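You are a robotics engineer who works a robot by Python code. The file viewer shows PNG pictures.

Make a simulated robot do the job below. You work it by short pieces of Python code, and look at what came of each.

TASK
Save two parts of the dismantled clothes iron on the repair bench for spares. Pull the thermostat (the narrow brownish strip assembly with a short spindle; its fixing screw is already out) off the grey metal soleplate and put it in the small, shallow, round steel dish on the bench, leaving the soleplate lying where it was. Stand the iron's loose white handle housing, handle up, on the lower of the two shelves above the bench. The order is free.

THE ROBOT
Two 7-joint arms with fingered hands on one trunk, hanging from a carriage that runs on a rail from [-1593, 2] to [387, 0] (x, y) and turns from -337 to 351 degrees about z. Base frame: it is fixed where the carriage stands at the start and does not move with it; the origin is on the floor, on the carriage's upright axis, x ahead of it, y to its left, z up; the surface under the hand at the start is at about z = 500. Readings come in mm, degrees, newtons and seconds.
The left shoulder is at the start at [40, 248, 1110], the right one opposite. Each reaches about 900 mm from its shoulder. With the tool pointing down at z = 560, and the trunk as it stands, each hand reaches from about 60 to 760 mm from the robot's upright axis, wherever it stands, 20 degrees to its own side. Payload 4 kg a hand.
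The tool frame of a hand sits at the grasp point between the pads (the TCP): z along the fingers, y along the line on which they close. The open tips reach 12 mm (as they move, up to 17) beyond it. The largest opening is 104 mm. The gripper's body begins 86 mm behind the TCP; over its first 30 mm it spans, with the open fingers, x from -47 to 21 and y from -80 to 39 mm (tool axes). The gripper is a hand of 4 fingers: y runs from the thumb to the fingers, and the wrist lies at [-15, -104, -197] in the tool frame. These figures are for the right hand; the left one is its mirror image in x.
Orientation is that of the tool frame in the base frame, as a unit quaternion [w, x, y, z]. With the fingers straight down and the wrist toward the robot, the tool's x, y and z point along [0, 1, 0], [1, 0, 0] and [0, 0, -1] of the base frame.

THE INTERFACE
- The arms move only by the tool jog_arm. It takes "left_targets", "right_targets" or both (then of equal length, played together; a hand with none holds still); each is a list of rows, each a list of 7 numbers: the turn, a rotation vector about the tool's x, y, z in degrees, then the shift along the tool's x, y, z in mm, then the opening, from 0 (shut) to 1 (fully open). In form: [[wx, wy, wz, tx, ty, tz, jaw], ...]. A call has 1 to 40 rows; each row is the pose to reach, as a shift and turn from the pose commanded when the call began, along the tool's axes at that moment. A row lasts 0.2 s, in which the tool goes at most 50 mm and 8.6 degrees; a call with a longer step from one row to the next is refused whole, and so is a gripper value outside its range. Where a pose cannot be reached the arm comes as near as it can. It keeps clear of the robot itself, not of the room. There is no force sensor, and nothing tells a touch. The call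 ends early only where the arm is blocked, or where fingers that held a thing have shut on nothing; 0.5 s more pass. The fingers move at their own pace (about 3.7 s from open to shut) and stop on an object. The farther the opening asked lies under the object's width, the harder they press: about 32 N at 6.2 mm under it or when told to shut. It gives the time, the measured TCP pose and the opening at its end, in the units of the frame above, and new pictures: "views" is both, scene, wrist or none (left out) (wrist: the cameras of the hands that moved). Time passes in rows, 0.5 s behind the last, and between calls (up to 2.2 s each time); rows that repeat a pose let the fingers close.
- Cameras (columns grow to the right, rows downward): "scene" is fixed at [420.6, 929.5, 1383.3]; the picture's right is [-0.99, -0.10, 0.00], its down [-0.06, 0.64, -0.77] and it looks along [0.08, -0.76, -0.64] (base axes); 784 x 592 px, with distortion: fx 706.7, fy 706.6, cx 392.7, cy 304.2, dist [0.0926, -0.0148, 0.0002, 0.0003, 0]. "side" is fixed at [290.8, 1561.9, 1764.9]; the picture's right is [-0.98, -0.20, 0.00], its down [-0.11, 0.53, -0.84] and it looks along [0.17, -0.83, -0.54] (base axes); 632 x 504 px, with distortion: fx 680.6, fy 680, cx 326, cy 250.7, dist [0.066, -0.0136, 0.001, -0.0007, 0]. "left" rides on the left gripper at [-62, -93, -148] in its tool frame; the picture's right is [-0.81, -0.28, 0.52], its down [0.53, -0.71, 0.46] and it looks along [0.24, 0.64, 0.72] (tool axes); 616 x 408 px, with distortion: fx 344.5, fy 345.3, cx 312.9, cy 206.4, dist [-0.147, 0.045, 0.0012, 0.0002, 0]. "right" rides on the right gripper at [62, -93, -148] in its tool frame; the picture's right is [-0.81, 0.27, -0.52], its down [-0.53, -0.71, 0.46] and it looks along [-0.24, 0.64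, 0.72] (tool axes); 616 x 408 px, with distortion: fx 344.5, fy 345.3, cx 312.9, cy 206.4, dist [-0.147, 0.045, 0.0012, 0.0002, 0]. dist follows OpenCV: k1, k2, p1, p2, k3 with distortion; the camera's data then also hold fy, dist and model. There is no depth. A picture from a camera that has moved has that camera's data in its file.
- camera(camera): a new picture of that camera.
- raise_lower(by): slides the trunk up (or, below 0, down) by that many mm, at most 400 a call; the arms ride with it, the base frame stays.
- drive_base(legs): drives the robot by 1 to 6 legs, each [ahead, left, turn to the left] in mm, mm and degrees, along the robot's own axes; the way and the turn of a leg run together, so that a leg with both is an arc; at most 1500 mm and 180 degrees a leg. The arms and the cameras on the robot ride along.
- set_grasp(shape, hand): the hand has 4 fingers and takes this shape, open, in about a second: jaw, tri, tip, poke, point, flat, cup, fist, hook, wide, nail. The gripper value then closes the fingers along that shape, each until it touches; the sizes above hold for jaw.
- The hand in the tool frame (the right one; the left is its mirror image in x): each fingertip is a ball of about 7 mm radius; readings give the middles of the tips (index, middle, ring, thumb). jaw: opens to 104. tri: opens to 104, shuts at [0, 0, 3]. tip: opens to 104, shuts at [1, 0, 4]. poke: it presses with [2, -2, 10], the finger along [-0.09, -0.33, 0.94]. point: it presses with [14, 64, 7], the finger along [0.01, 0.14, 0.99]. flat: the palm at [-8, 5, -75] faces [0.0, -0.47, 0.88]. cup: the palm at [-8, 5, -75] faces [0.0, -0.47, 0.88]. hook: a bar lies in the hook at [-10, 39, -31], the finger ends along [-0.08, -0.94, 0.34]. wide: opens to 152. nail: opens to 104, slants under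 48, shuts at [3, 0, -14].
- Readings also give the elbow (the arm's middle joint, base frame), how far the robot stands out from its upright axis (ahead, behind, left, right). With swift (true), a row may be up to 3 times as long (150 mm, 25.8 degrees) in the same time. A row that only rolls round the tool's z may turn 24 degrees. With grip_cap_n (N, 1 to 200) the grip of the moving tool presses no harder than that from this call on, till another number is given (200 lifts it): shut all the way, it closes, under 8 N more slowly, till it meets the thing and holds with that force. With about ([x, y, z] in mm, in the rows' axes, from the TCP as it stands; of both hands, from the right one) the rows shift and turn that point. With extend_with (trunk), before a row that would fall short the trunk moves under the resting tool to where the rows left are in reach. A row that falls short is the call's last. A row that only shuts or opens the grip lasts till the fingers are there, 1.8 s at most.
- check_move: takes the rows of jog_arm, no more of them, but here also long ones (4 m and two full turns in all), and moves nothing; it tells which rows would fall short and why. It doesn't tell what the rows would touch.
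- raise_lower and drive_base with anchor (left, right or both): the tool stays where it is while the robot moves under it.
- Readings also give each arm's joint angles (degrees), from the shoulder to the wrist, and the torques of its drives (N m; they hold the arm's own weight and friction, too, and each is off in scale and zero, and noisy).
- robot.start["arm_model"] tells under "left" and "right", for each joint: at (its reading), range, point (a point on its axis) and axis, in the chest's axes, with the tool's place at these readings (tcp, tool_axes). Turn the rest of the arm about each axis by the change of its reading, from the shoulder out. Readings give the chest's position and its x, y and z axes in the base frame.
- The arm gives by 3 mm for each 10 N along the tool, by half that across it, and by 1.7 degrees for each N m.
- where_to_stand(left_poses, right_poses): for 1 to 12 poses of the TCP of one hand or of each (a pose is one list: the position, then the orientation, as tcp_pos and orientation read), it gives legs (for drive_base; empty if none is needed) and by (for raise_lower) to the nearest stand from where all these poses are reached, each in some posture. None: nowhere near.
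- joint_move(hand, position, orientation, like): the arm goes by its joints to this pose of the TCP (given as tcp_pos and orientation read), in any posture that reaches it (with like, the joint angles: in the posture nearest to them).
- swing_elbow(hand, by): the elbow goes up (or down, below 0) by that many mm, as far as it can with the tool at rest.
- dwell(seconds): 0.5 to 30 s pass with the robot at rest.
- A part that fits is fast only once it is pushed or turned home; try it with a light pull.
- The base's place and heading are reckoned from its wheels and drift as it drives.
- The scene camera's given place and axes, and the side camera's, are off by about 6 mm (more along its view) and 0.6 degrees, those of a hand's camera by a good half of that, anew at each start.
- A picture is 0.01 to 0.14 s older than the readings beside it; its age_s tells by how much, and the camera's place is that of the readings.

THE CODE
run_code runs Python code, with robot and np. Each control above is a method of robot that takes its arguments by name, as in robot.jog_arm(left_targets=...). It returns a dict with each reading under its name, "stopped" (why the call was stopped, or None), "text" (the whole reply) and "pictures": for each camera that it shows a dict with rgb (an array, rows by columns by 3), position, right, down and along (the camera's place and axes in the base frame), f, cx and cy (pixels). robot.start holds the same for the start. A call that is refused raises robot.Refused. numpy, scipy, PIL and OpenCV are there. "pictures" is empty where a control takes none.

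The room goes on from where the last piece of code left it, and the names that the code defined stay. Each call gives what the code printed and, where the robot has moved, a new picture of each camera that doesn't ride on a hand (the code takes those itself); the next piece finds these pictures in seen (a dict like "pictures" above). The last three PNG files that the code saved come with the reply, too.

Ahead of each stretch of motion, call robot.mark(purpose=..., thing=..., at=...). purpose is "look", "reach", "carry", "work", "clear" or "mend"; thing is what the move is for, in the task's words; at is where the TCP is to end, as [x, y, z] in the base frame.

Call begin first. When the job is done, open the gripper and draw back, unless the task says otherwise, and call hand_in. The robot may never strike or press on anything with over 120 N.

Request:
begin()

```text
The code runs in /workdir/runs/start0.
clock: 0.0
left_tcp_pos: [473.1, 406.2, 1105.5]
left_orientation: [0.0, 0.707, 0.707, 0.0]
left_opening: 103.5
left_shape: jaw
left_fingertips: [[-6.2, 58.6, 2.1], [11.2, 58.8, 4.1], [28.0, 60.1, 0.1], [-0.5, -59.0, 1.3]]
left_joint angles: [50.3, 70.9, -10.6, 114.5, 74.3, -100.6, 27.0]
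left_joint torques: [13.44, 11.49, 4.43, -0.04, -0.34, 0.75, 0.04]
left_elbow: [143.9, 555.0, 1062.1]
right_tcp_pos: [641.8, -132.6, 1149.7]
right_orientation: [0.0, 0.707, 0.707, 0.0]
right_opening: 103.6
right_shape: jaw
right_fingertips: [[6.0, 58.3, 2.9], [-10.7, 59.5, 4.4], [-28.7, 59.0, 0.3], [-0.1, -58.8, 1.9]]
right_joint angles: [99.8, 28.4, -66.4, 79.7, -115.2, 94.7, -134.7]
right_joint torques: [12.28, 0.2, 5.75, 0.93, -0.66, -0.44, -0.24]
right_elbow: [329.3, -378.7, 1172.4]
trunk travel left (down, up): [-232.0, 531.0]
robot x, y, heading: [-0.3, -0.6, 0.1]
stands out: [717.0, 94.0, 631.0, 459.0]
chest position: [-0.5, 1.2, 1110.1]
chest axes: [[1.0, 0.0, 0.0], [0.0, 1.0, 0.0], [0.0, 0.0, 1.0]]
at 0 s; pictures: scene, side
```

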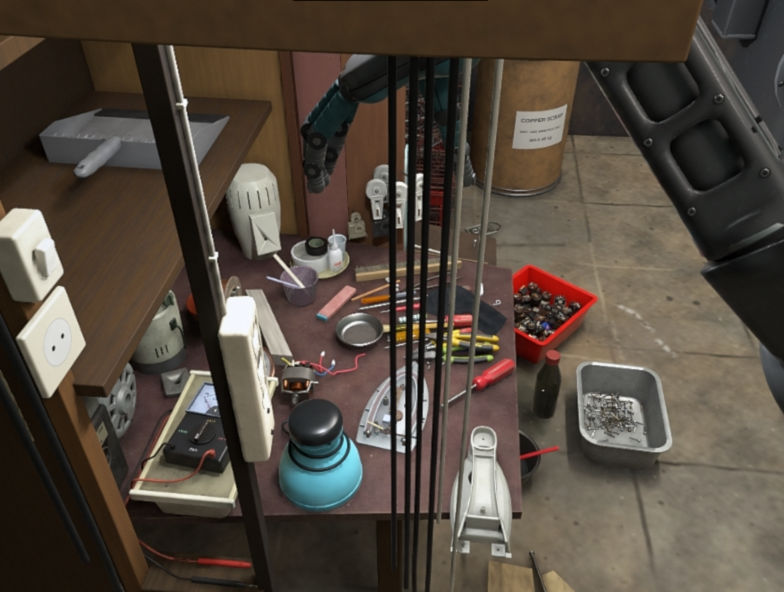

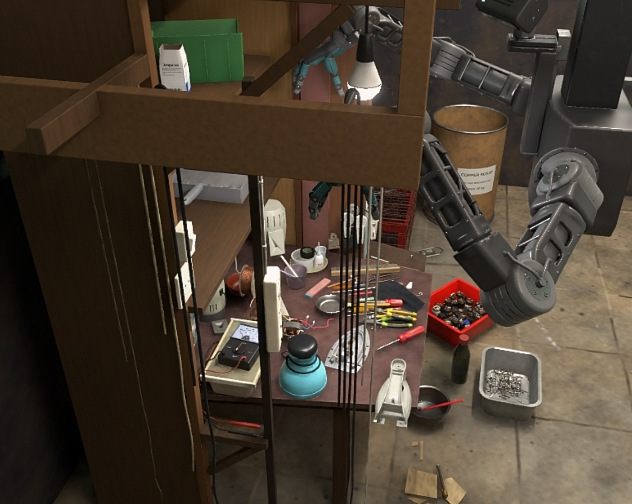

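```python
import numpy as np, cv2, json
from PIL import Image
print(robot.start.keys())
print(robot.start["arm_model"])
P={}
for c in ["scene","side","left","right"]:
    r=robot.camera(camera=c)
    P[c]=r["pictures"][c]
    print(c,{k:v for k,v in P[c].items() if k!='rgb'})
    Image.fromarray(P[c]['rgb']).save(f"{c}0.png")
def crop(p,box,s,name):
    im=Image.fromarray(p['rgb'] if isinstance(p,dict) else p).crop(box)
    im=im.resize((int(im.width*s),int(im.height*s)),Image.BICUBIC); im.save(name); return im
crop(P['scene'],(300,280,560,580),4,"a.png")
crop(P['left'],(0,0,616,408),2,"b.png")
crop(P['right'],(0,0,616,408),2,"c.png")
print([m for m in dir(robot) if not m.startswith('_')])
```

```text
dict_keys(['stopped', 'text', 'clock', 'left_tcp_pos', 'left_orientation', 'left_opening', 'left_shape', 'left_fingertips', 'left_joint angles', 'left_joint torques', 'left_elbow', 'right_tcp_pos', 'right_orientation', 'right_opening', 'right_shape', 'right_fingertips', 'right_joint angles', 'right_joint torques', 'right_elbow', 'trunk travel left (down, up)', 'robot x, y, heading', 'stands out', 'chest position', 'chest axes', 'pictures', 'arm_model'])
{'left': {'at': [50.34, 70.86, -10.61, 114.47, 74.26, -100.63, 27.0], 'range': [[-66.0, 170.0], [-23.0, 147.0], [-147.0, 147.0], [2.0, 144.0], [-164.0, 164.0], [-115.0, 115.0], [-172.0, 172.0]], 'point': [[40.0, 176.5, 0.0], [40.0, 248.3, 0.0], [64.6, 340.2, -20.4], [145.3, 553.0, -48.0], [228.3, 528.4, 30.2], [368.9, 421.8, 191.4], [402.0, 421.8, 147.5]], 'axis': [[0.0, -1.0, 0.0], [0.6382, 0.0, 0.7699], [-0.2524, -0.9447, 0.2093], [0.5973, -0.3223, -0.7344], [-0.5883, 0.4463, -0.6743], [-0.3626, -0.891, -0.2733], [-0.6018, 0.0, 0.7986]], 'slides': [False, False, False, False, False, False, False], 'tcp': [473.3, 406.8, -5.9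], 'tool_axes': [[0.0, 1.0, 0.0], [1.0, 0.0, 0.0], [0.0, 0.0, -1.0]]}, 'right': {'at': [99.75, 28.41, -66.36, 79.69, -115.22, 94.73, -134.75], 'range': [[-66.0, 170.0], [-23.0, 147.0], [-147.0, 147.0], [2.0, 144.0], [-164.0, 164.0], [-115.0, 115.0], [-172.0, 172.0]], 'point': [[40.0, -176.5, 0.0], [40.0, -248.3, 0.0], [124.4, -294.6, 14.5], [332.4, -377.9, 62.8], [414.1, -317.1, 119.6], [536.2, -148.0, 236.3], [569.3, -148.0, 192.4]], 'axis': [[0.0, -1.0, 0.0], [0.1694, 0.0, -0.9855], [0.8669, -0.4758, 0.149], [-0.3432, -0.3527, 0.8705], [0.5109, 0.7076, 0.4881], [-0.5668, 0.7042, -0.4276], [0.602, -0.0003, -0.7985]], 'slides': [False, False, False, False, False, False, False], 'tcp': [640.7, -133.0, 39.1], 'tool_axes': [[0.0005, 1.0, -0.0001], [1.0, -0.0005, 0.0002], [0.0002, -0.0001, -1.0]]}}
scene {'position': array([ 420.6,  929.5, 1383.3]), 'right': array([-0.995 , -0.0997,  0.    ]), 'down': array([-0.064 ,  0.6389, -0.7666]), 'along': array([ 0.0765, -0.7628, -0.6421]), 'f': 706.7, 'cx': 392.7, 'cy': 304.2, 'fy': 706.6, 'dist': array([ 0.0926, -0.0148,  0.0002,  0.0003,  0.    ]), 'model': 'radial', 'age_s': 0.029}
side {'position': array([ 290.8, 1561.9, 1764.9]), 'right': array([-0.9799, -0.1993,  0.    ]), 'down': array([-0.1072,  0.5269, -0.8431]), 'along': array([ 0.1681, -0.8262, -0.5377]), 'f': 680.6, 'cx': 326.0, 'cy': 250.7, 'fy': 680.0, 'dist': array([ 0.066 , -0.0136,  0.001 , -0.0007,  0.    ]), 'model': 'radial', 'age_s': 0.046}
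left {'position': array([ 380.4,  345.4, 1252.1]), 'right': array([-0.2748, -0.811 , -0.5165]), 'down': array([-0.7142,  0.5319, -0.4551]), 'along': array([ 0.6438,  0.2439, -0.7254]), 'f': 344.5, 'cx': 312.9, 'cy': 206.4, 'fy': 345.3, 'dist': array([-0.147 ,  0.045 ,  0.0012,  0.0002,  0.    ]), 'model': 'radial', 'age_s': 0.028}
right {'position': array([ 547.3,  -71.9, 1296.9]), 'right': array([ 0.2756, -0.8105,  0.5169]), 'down': array([-0.713 , -0.533 , -0.4555]), 'along': array([ 0.6447, -0.2431, -0.7247]), 'f': 344.5, 'cx': 312.9, 'cy': 206.4, 'fy': 345.3, 'dist': array([-0.147 ,  0.045 ,  0.0012,  0.0002,  0.    ]), 'model': 'radial', 'age_s': 0.028}
['Refused', 'start']
at 0 s; pictures: a.png, b.png, c.png
```

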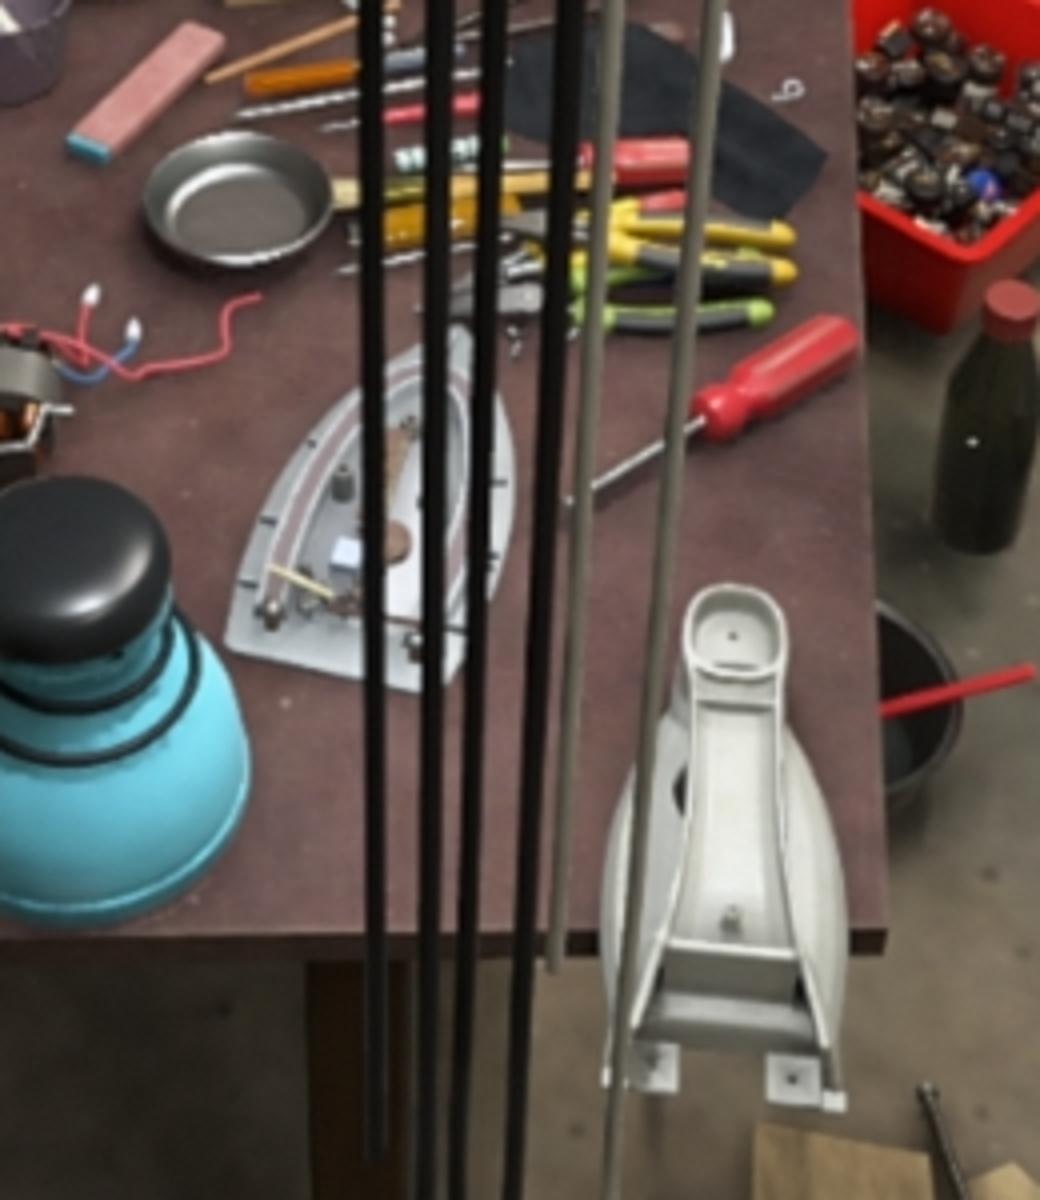

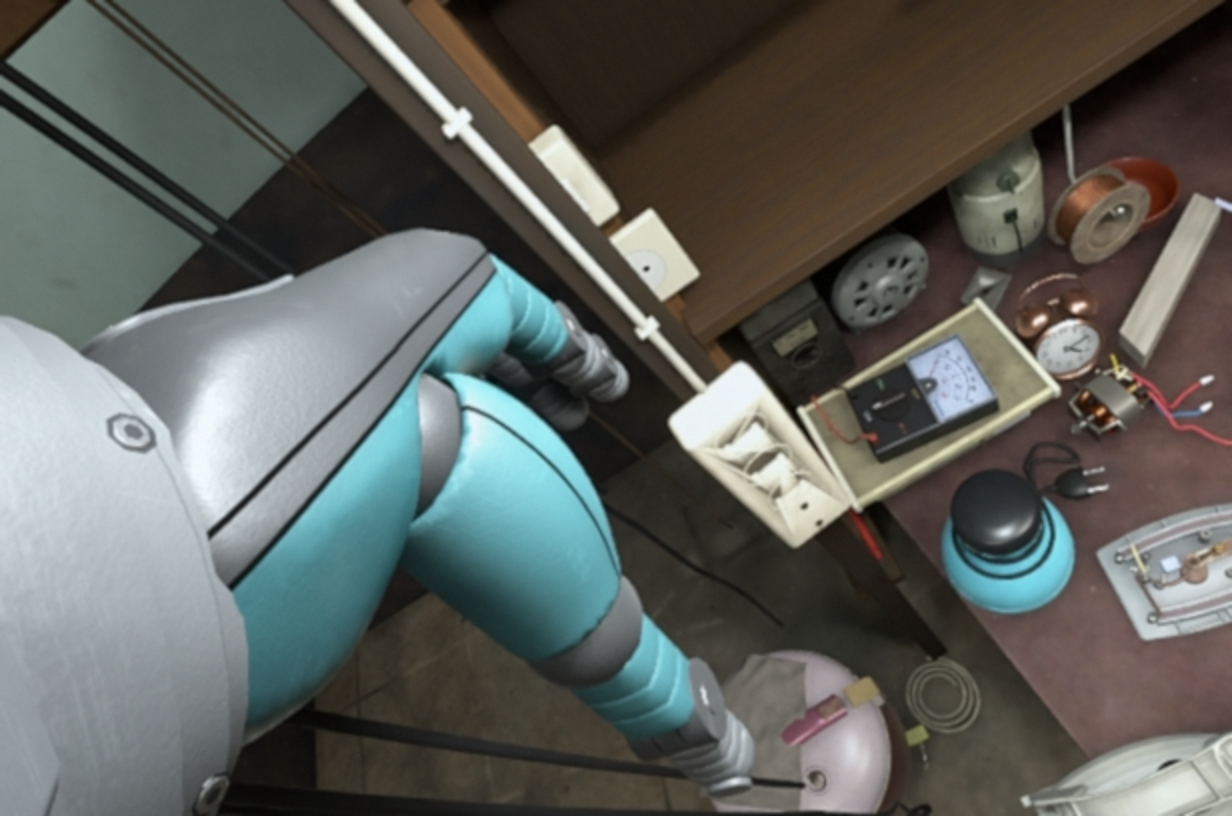

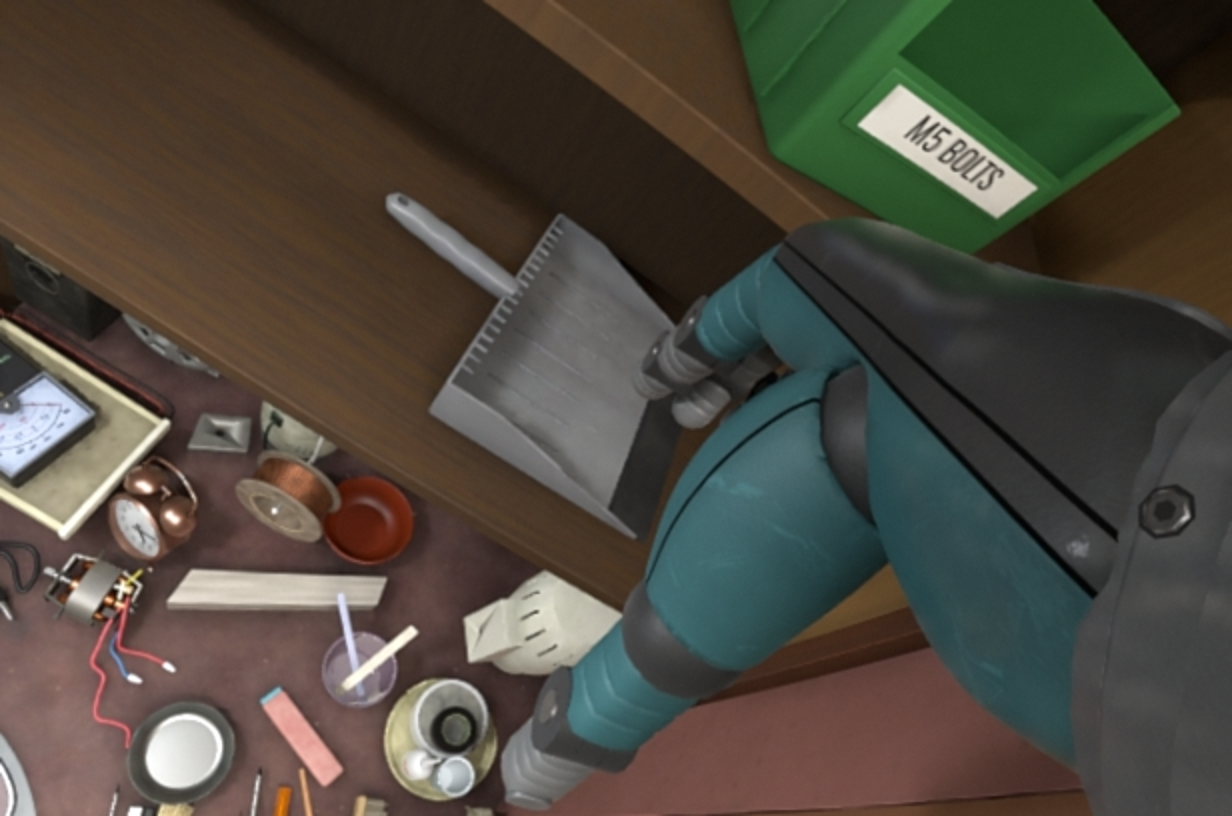

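```python
from scipy.spatial.transform import Rotation as Rot
def Kd(p):
    return np.array([[p['f'],0,p['cx']],[0,p['fy'],p['cy']],[0,0,1.]]),np.array(p['dist'],float)
def Rc(p):
    M=np.array([p['right'],p['down'],p['along']]).T
    U,_,Vt=np.linalg.svd(M); return U@Vt
def ray(p,uv):
    K,d=Kd(p)
    x=cv2.undistortPointsIter(np.array([[uv]],float),K,d,None,None,(3,100,1e-10))[0,0]
    v=Rc(p)@np.array([x[0],x[1],1.]); return np.array(p['position'],float),v/np.linalg.norm(v)
def onz(p,uv,z):
    o,v=ray(p,uv); return o+v*(z-o[2])/v[2]
def proj(p,X):
    K,d=Kd(p); X=np.atleast_2d(np.array(X,float))
    Xc=(X-p['position'])@Rc(p)
    return cv2.projectPoints(Xc,np.zeros(3),np.zeros(3),K,d)[0][:,0]
def tri(*obs):
    A=np.zeros((3,3));b=np.zeros(3);L=[]
    for p,uv in obs:
        o,v=ray(p,uv);M=np.eye(3)-np.outer(v,v);A+=M;b+=M@o;L.append((o,M))
    X=np.linalg.solve(A,b)
    return X.round(1),[round(float(np.linalg.norm(M@(X-o))),1) for o,M in L]
from PIL import ImageDraw
def gcrop(p,box,s,name,step=10,pts=None):
    im=Image.fromarray(p['rgb']).crop(box)
    im=im.resize((int(im.width*s),int(im.height*s)),Image.BICUBIC)
    d=ImageDraw.Draw(im)
    for u in range((box[0]//step+1)*step,box[2],step):
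        x=(u-box[0]+.5)*s; d.line([(x,0),(x,8)],fill=(255,255,0)); d.text((x+2,8),str(u),fill=(255,255,0))
    for v in range((box[1]//step+1)*step,box[3],step):
        y=(v-box[1]+.5)*s; d.line([(0,y),(8,y)],fill=(255,255,0)); d.text((10,y-5),str(v),fill=(255,255,0))
    if pts is not None:
        for u,v in proj(p,pts):
            x=(u-box[0]+.5)*s;y=(v-box[1]+.5)*s
            d.ellipse([x-2.5,y-2.5,x+2.5,y+2.5],outline=(0,255,0))
    im.save(name)
def uc(box,s,x,y): return (box[0]+x/s-.5,box[1]+y/s-.5)
np.set_printoptions(suppress=True,precision=2,linewidth=150)
gcrop(P['left'],(526,230,616,340),10,"a.png")
gcrop(P['side'],(310,280,450,440),7,"b.png")
gcrop(P['side'],(0,0,632,504),2,"c.png",step=50)
```

```text
at 0 s; pictures: a.png, b.png, c.png
```

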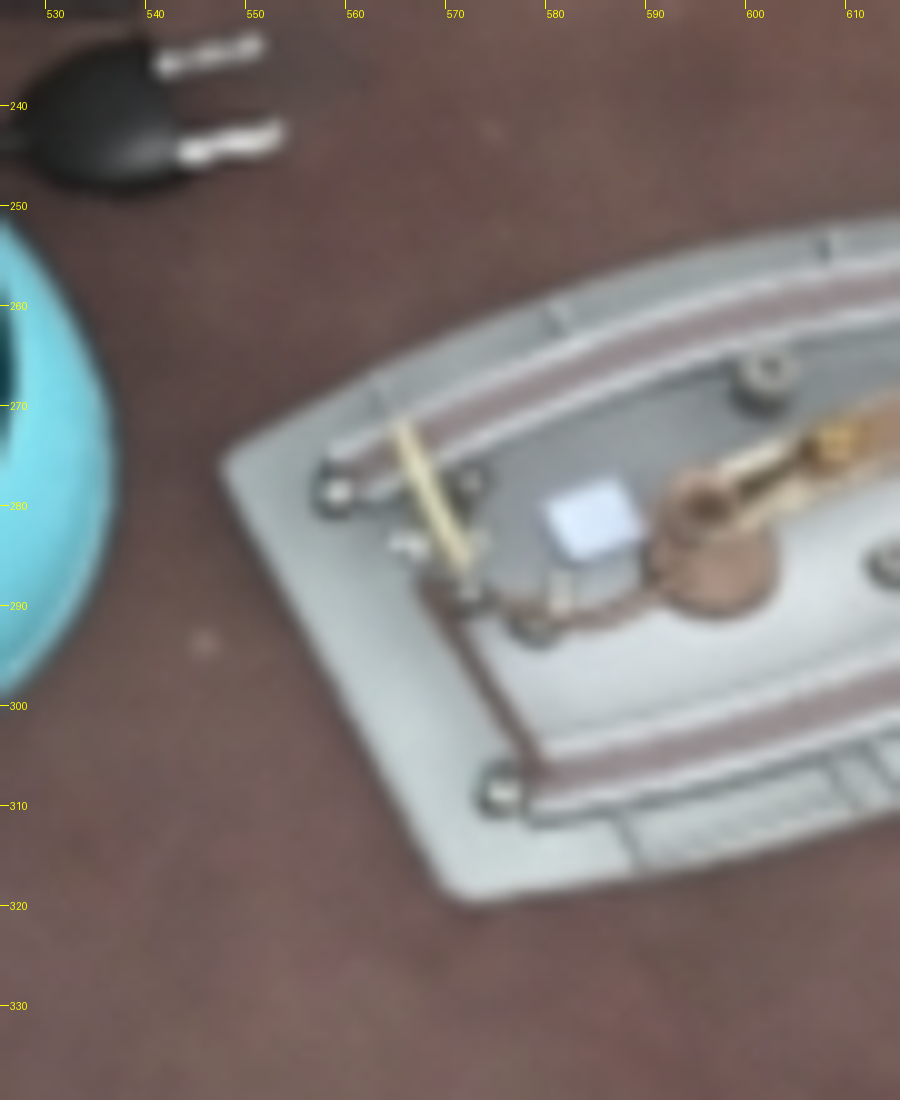

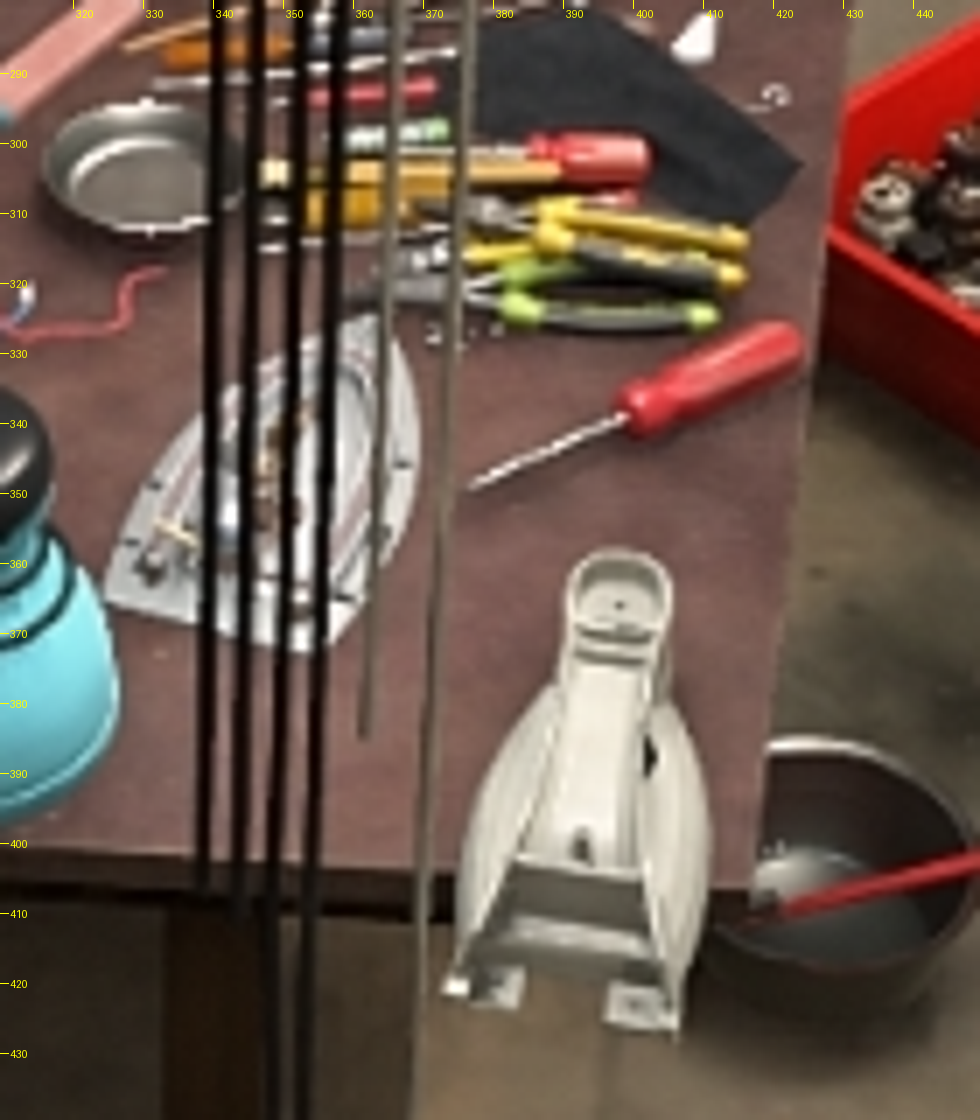

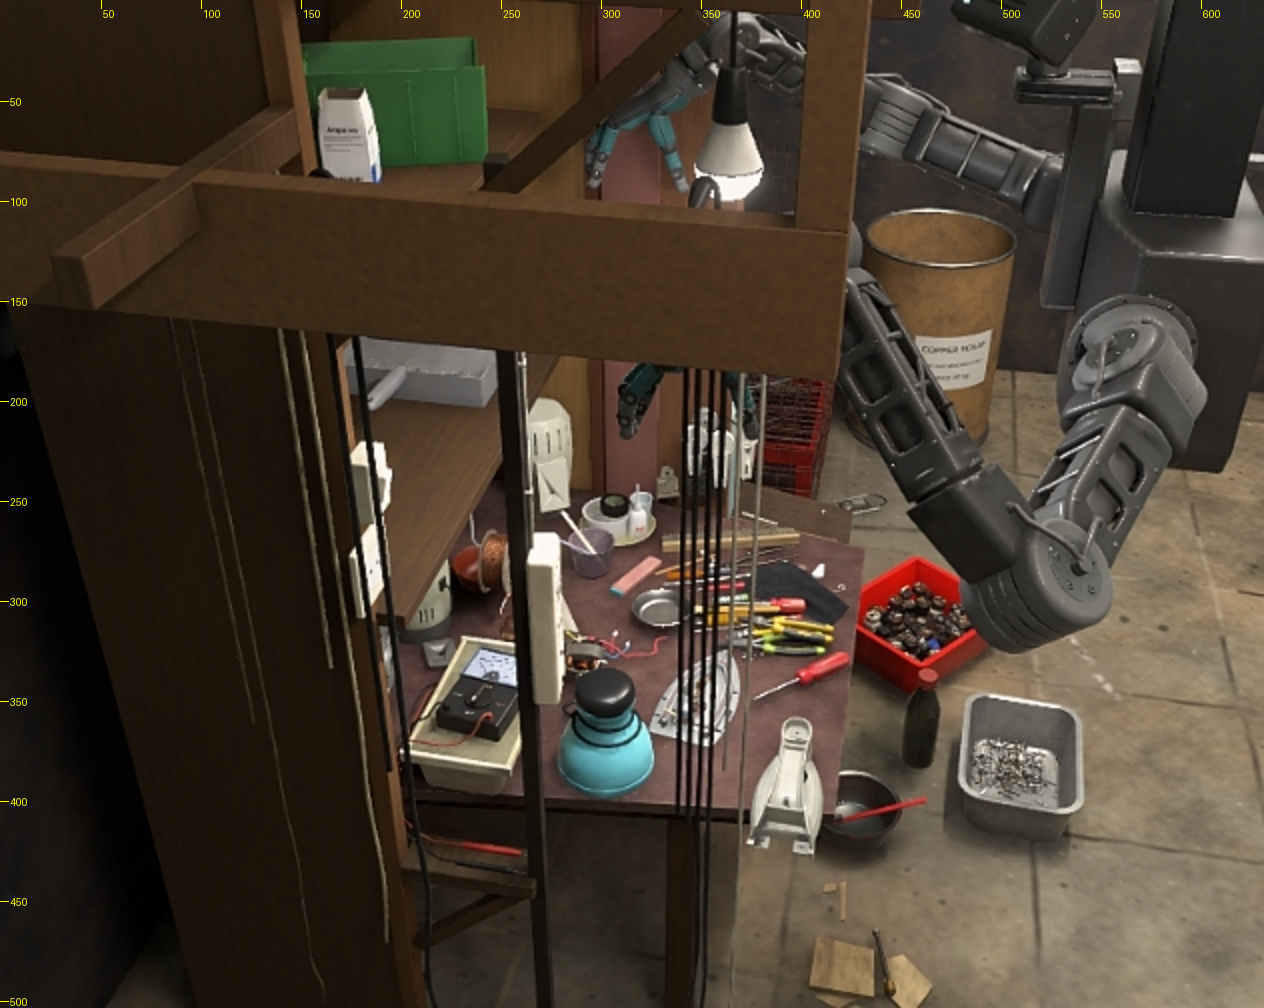

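```python
gcrop(P['scene'],(345,350,445,460),10,"a.png")
gcrop(P['scene'],(435,415,535,570),7,"b.png")
gcrop(P['left'],(496,340,616,408),10,"c.png")
```

```text
at 0 s; pictures: a.png, b.png, c.png
```

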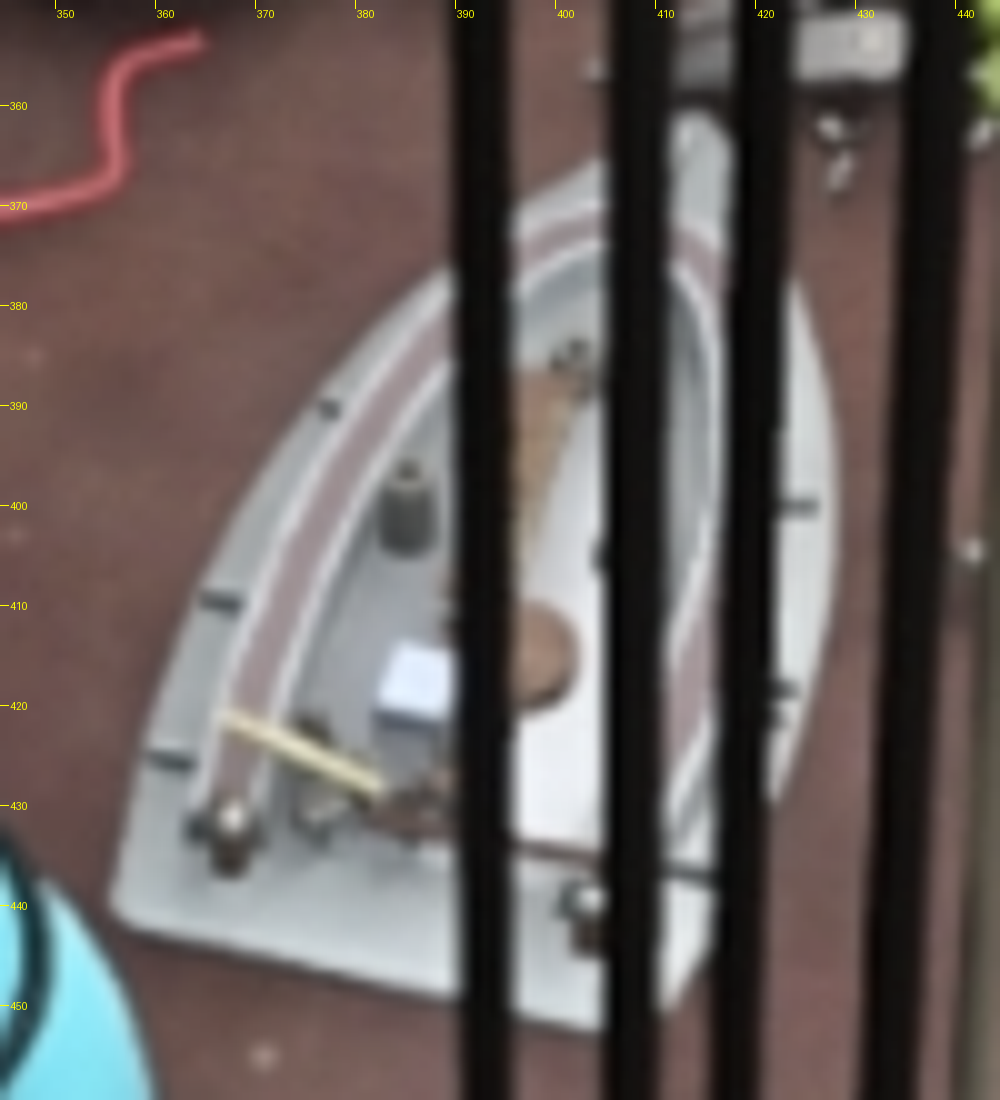

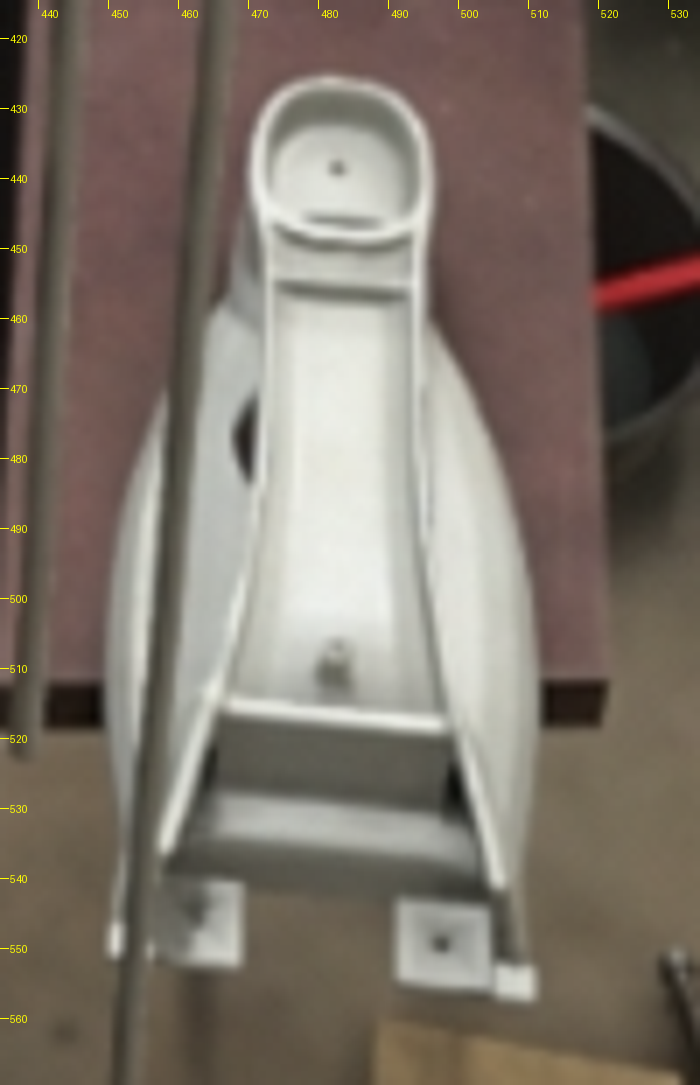

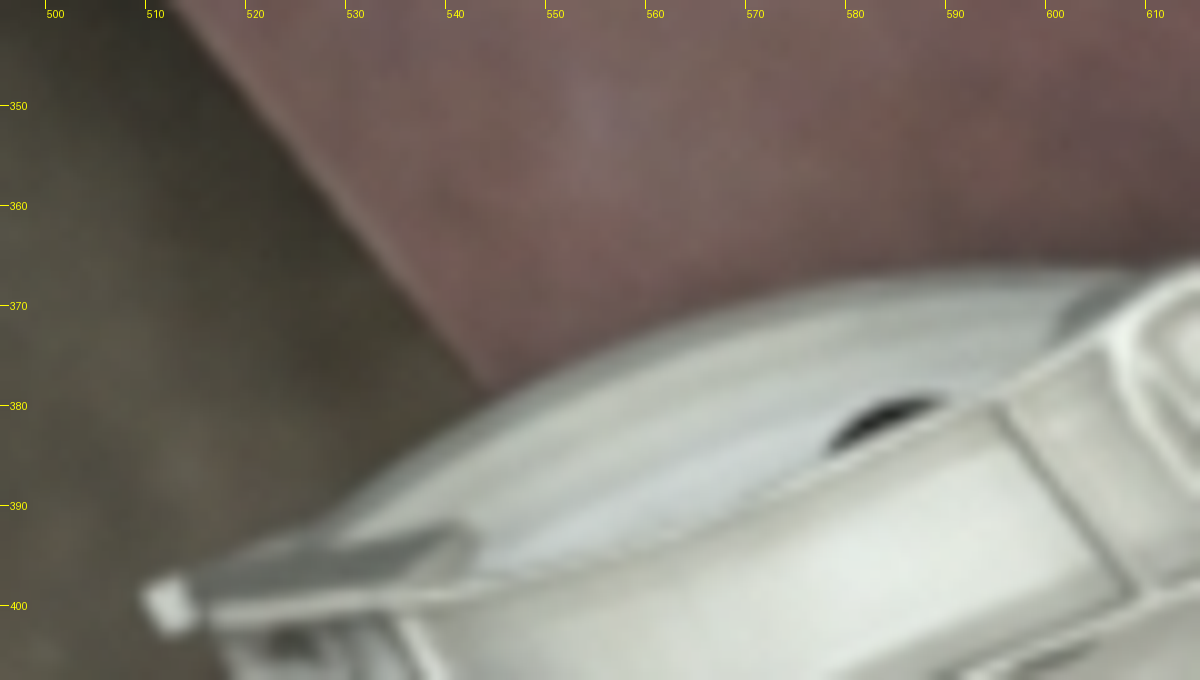

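```python
S,D,L,R_=P['scene'],P['side'],P['left'],P['right']
sb=(310,280,450,440)
print('speck',tri((S,(370.8,455)),(L,(545.8,293.7)),(D,uc(sb,7,161,654))))
print('sole corner',tri((S,(355.5,441)),(L,(547.5,276)),(D,uc(sb,7,105,600))))
print('term1',tri((S,(367.7,431)),(L,(559.2,278.6))))
print('term2',tri((S,(403.5,439.3)),(L,(575.6,308.8))))
print('white block',tri((S,(386.5,417.3)),(L,(584.7,281.5))))
print('disc',tri((S,(396.5,414.8)),(L,(597,286))))
print('post',tri((S,(385.2,396.5)),(L,(602.3,266.3))))
print('housing foot',tri((S,(451.5,549)),(L,(512.3,400)),(D,uc(sb,7,456,987))))
print('housing rib L',tri((S,(473.5,454.3)),(L,(595,379.8)),(D,uc(sb,7,575,650))))
print('housing rib R',tri((S,(493.5,455.5)),(L,(609.5,399)),(D,uc(sb,7,655,656))))
print('housing rear L',tri((S,(465.5,515)),(L,(534.5,400)),(D,uc(sb,7,520,856))))
print('housing rear R',tri((S,(499,518)),(D,uc(sb,7,645,869))))
print('housing hole',tri((S,(482.7,438.6)),(D,uc(sb,7,620,605))))
print('housing front',tri((S,(482.7,425.8)),(D,uc(sb,7,622,551))))
print('housing foot R',tri((S,(508,555)),(D,uc(sb,7,668,1022))))
print('dish',tri((S,(359.5,329.5)),(R_,(90.5,375.5)),(D,uc(sb,7,148,167))))
print('table corner',tri((S,(521.3,511.8)),(D,uc(sb,7,752,888))), onz(S,(521.3,511.8),500))
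print('wire cap',tri((S,(322.6,353.3)),(R_,(84,333)),(L,(603,190))))
print('wire cap2',tri((S,(333,362)),(R_,(67,339)),(L,(603,202.5))))
print('shelf corner',tri((S,(105,390)),(L,(348,168)),(D,(202,308))))
print('dustpan handle',tri((S,(81,170)),(R_,(198,101)),(D,(185,201))))
print('dustpan corner',tri((S,(188,147)),(R_,(215,205)),(D,(243,189))))
gcrop(S,(0,0,392,592),2,"a.png",step=20)
gcrop(L,(250,0,616,280),3,"b.png",step=20)
gcrop(R_,(180,0,616,280),3,"c.png",step=20)
```

```text
speck (array([535.1, 224.9, 495.9]), [16.8, 4.3, 14.9])
sole corner (array([562.1, 202. , 498.2]), [16.4, 4.0, 14.7])
term1 (array([543.1, 181.6, 482.5]), [6.8, 6.8])
term2 (array([482.7, 191.4, 479.8]), [5.8, 5.8])
white block (array([516.2, 146.6, 478.9]), [7.0, 7.0])
disc (array([500.5, 132. , 470.1]), [6.7, 6.7])
post (array([523.3, 104.7, 484. ]), [7.4, 7.4])
housing foot (array([401.2, 381.5, 509.1]), [14.2, 5.3, 12.9])
housing rib L (array([376.9, 253.3, 553.9]), [15.8, 4.8, 13.4])
housing rib R (array([348.1, 253.8, 556.5]), [16.2, 5.0, 13.3])
housing rear L (array([385.4, 348.5, 542.3]), [15.0, 4.8, 12.6])
housing rear R (array([344.6, 431.4, 641.5]), [1.5, 1.5])
housing hole (array([365.1, 330. , 660.9]), [1.4, 1.4])
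housing front (array([366.4, 325.3, 680.6]), [1.0, 1.0])
housing foot R (array([331.3, 451.1, 596. ]), [2.7, 2.7])
dish (array([590.2, -43.3, 517.6]), [18.6, 3.9, 19.8])
table corner (array([311.4, 390.4, 598.8]), [0.8, 0.8]) [296.8  321.79 500.  ]
wire cap (array([649. ,   7. , 487.9]), [10.1, 3.5, 10.7])
wire cap2 (array([626.1,  26.9, 488.1]), [10.4, 3.6, 11.7])
shelf corner (array([804.3, 408.1, 808.6]), [16.0, 0.8, 15.7])
dustpan handle (array([980.4,  41.1, 870.2]), [18.6, 2.0, 17.1])
dustpan corner (array([852.2, -76.1, 853.6]), [13.1, 13.2, 23.8])
at 0 s; pictures: a.png, b.png, c.png
```

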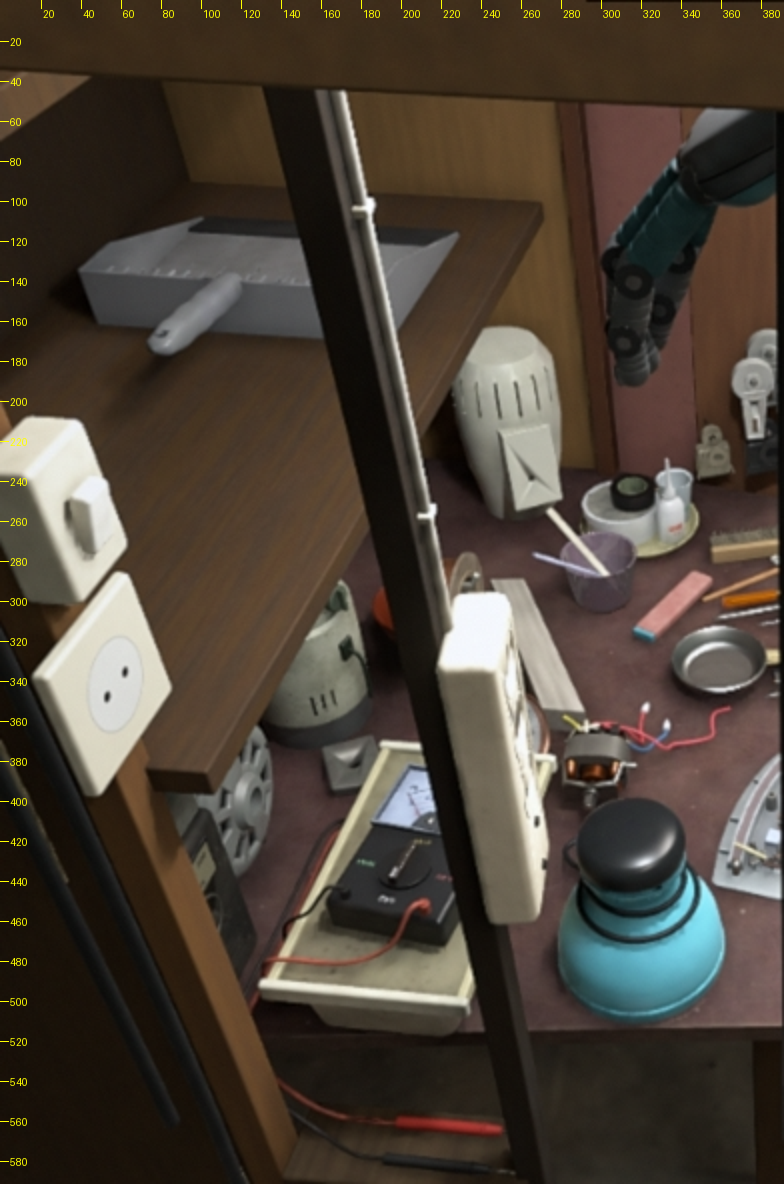

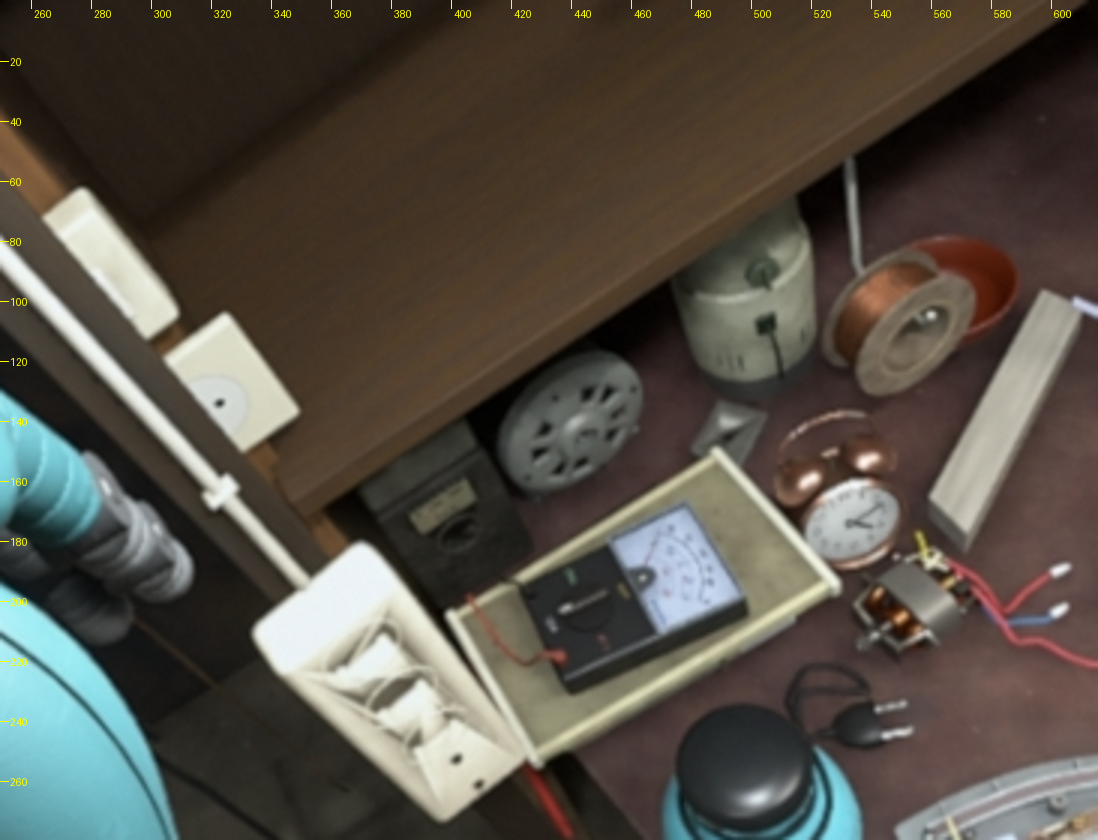

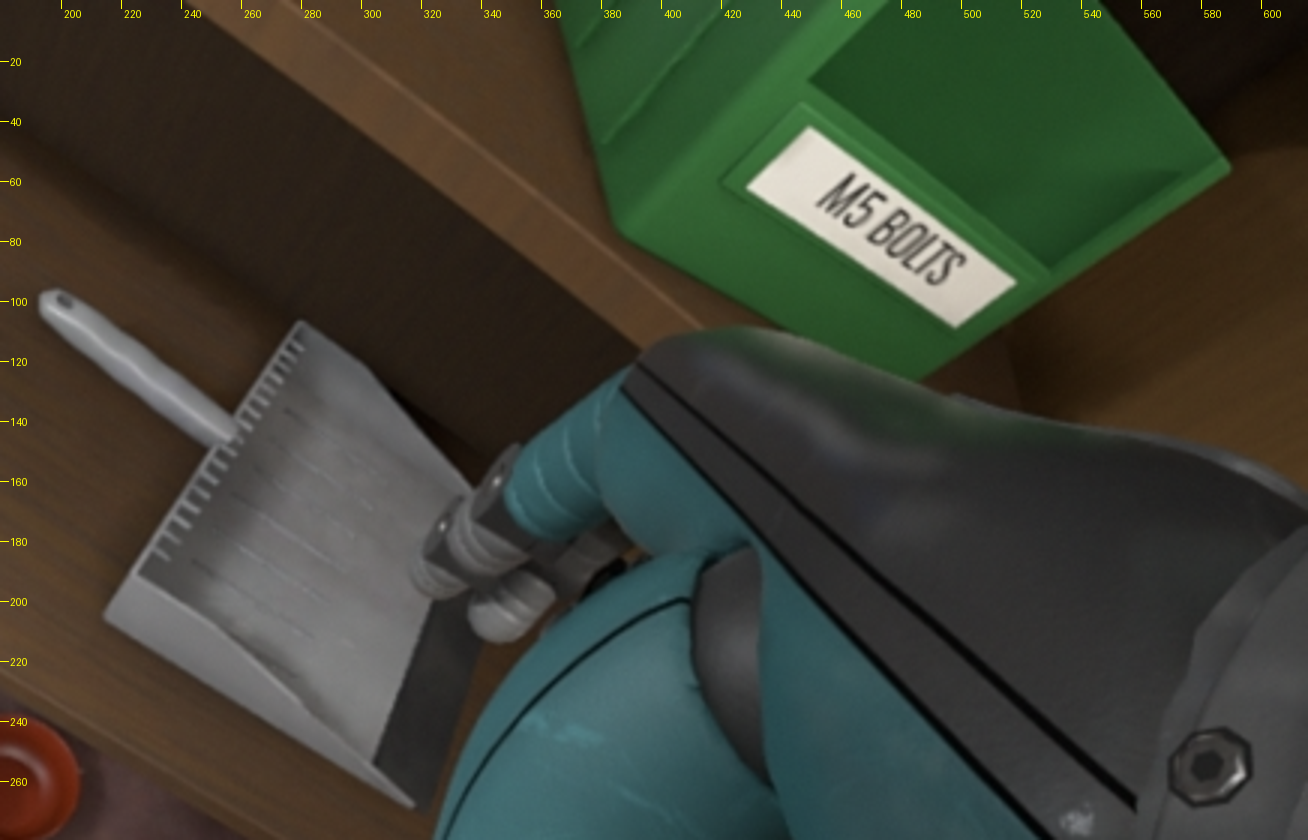

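```python
st=robot.start
def q2R(q): return Rot.from_quat([q[1],q[2],q[3],q[0]]).as_matrix()
def R2q(R):
    q=Rot.from_matrix(R).as_quat(); return [q[3],q[0],q[1],q[2]]
def tips(r,h):
    return np.array(r[h+'_tcp_pos'])+np.array(r[h+'_fingertips'])@q2R(r[h+'_orientation']).T
T=np.vstack([tips(st,'left'),tips(st,'right')])
gcrop(S,(260,120,520,400),4,"a.png",step=20,pts=T)
gcrop(D,(160,170,400,400),5,"b.png",step=20,pts=T)
gcrop(R_,(0,140,280,408),4,"c.png",step=20,pts=T[4:])
```

```text
at 0 s; pictures: a.png, b.png, c.png
```

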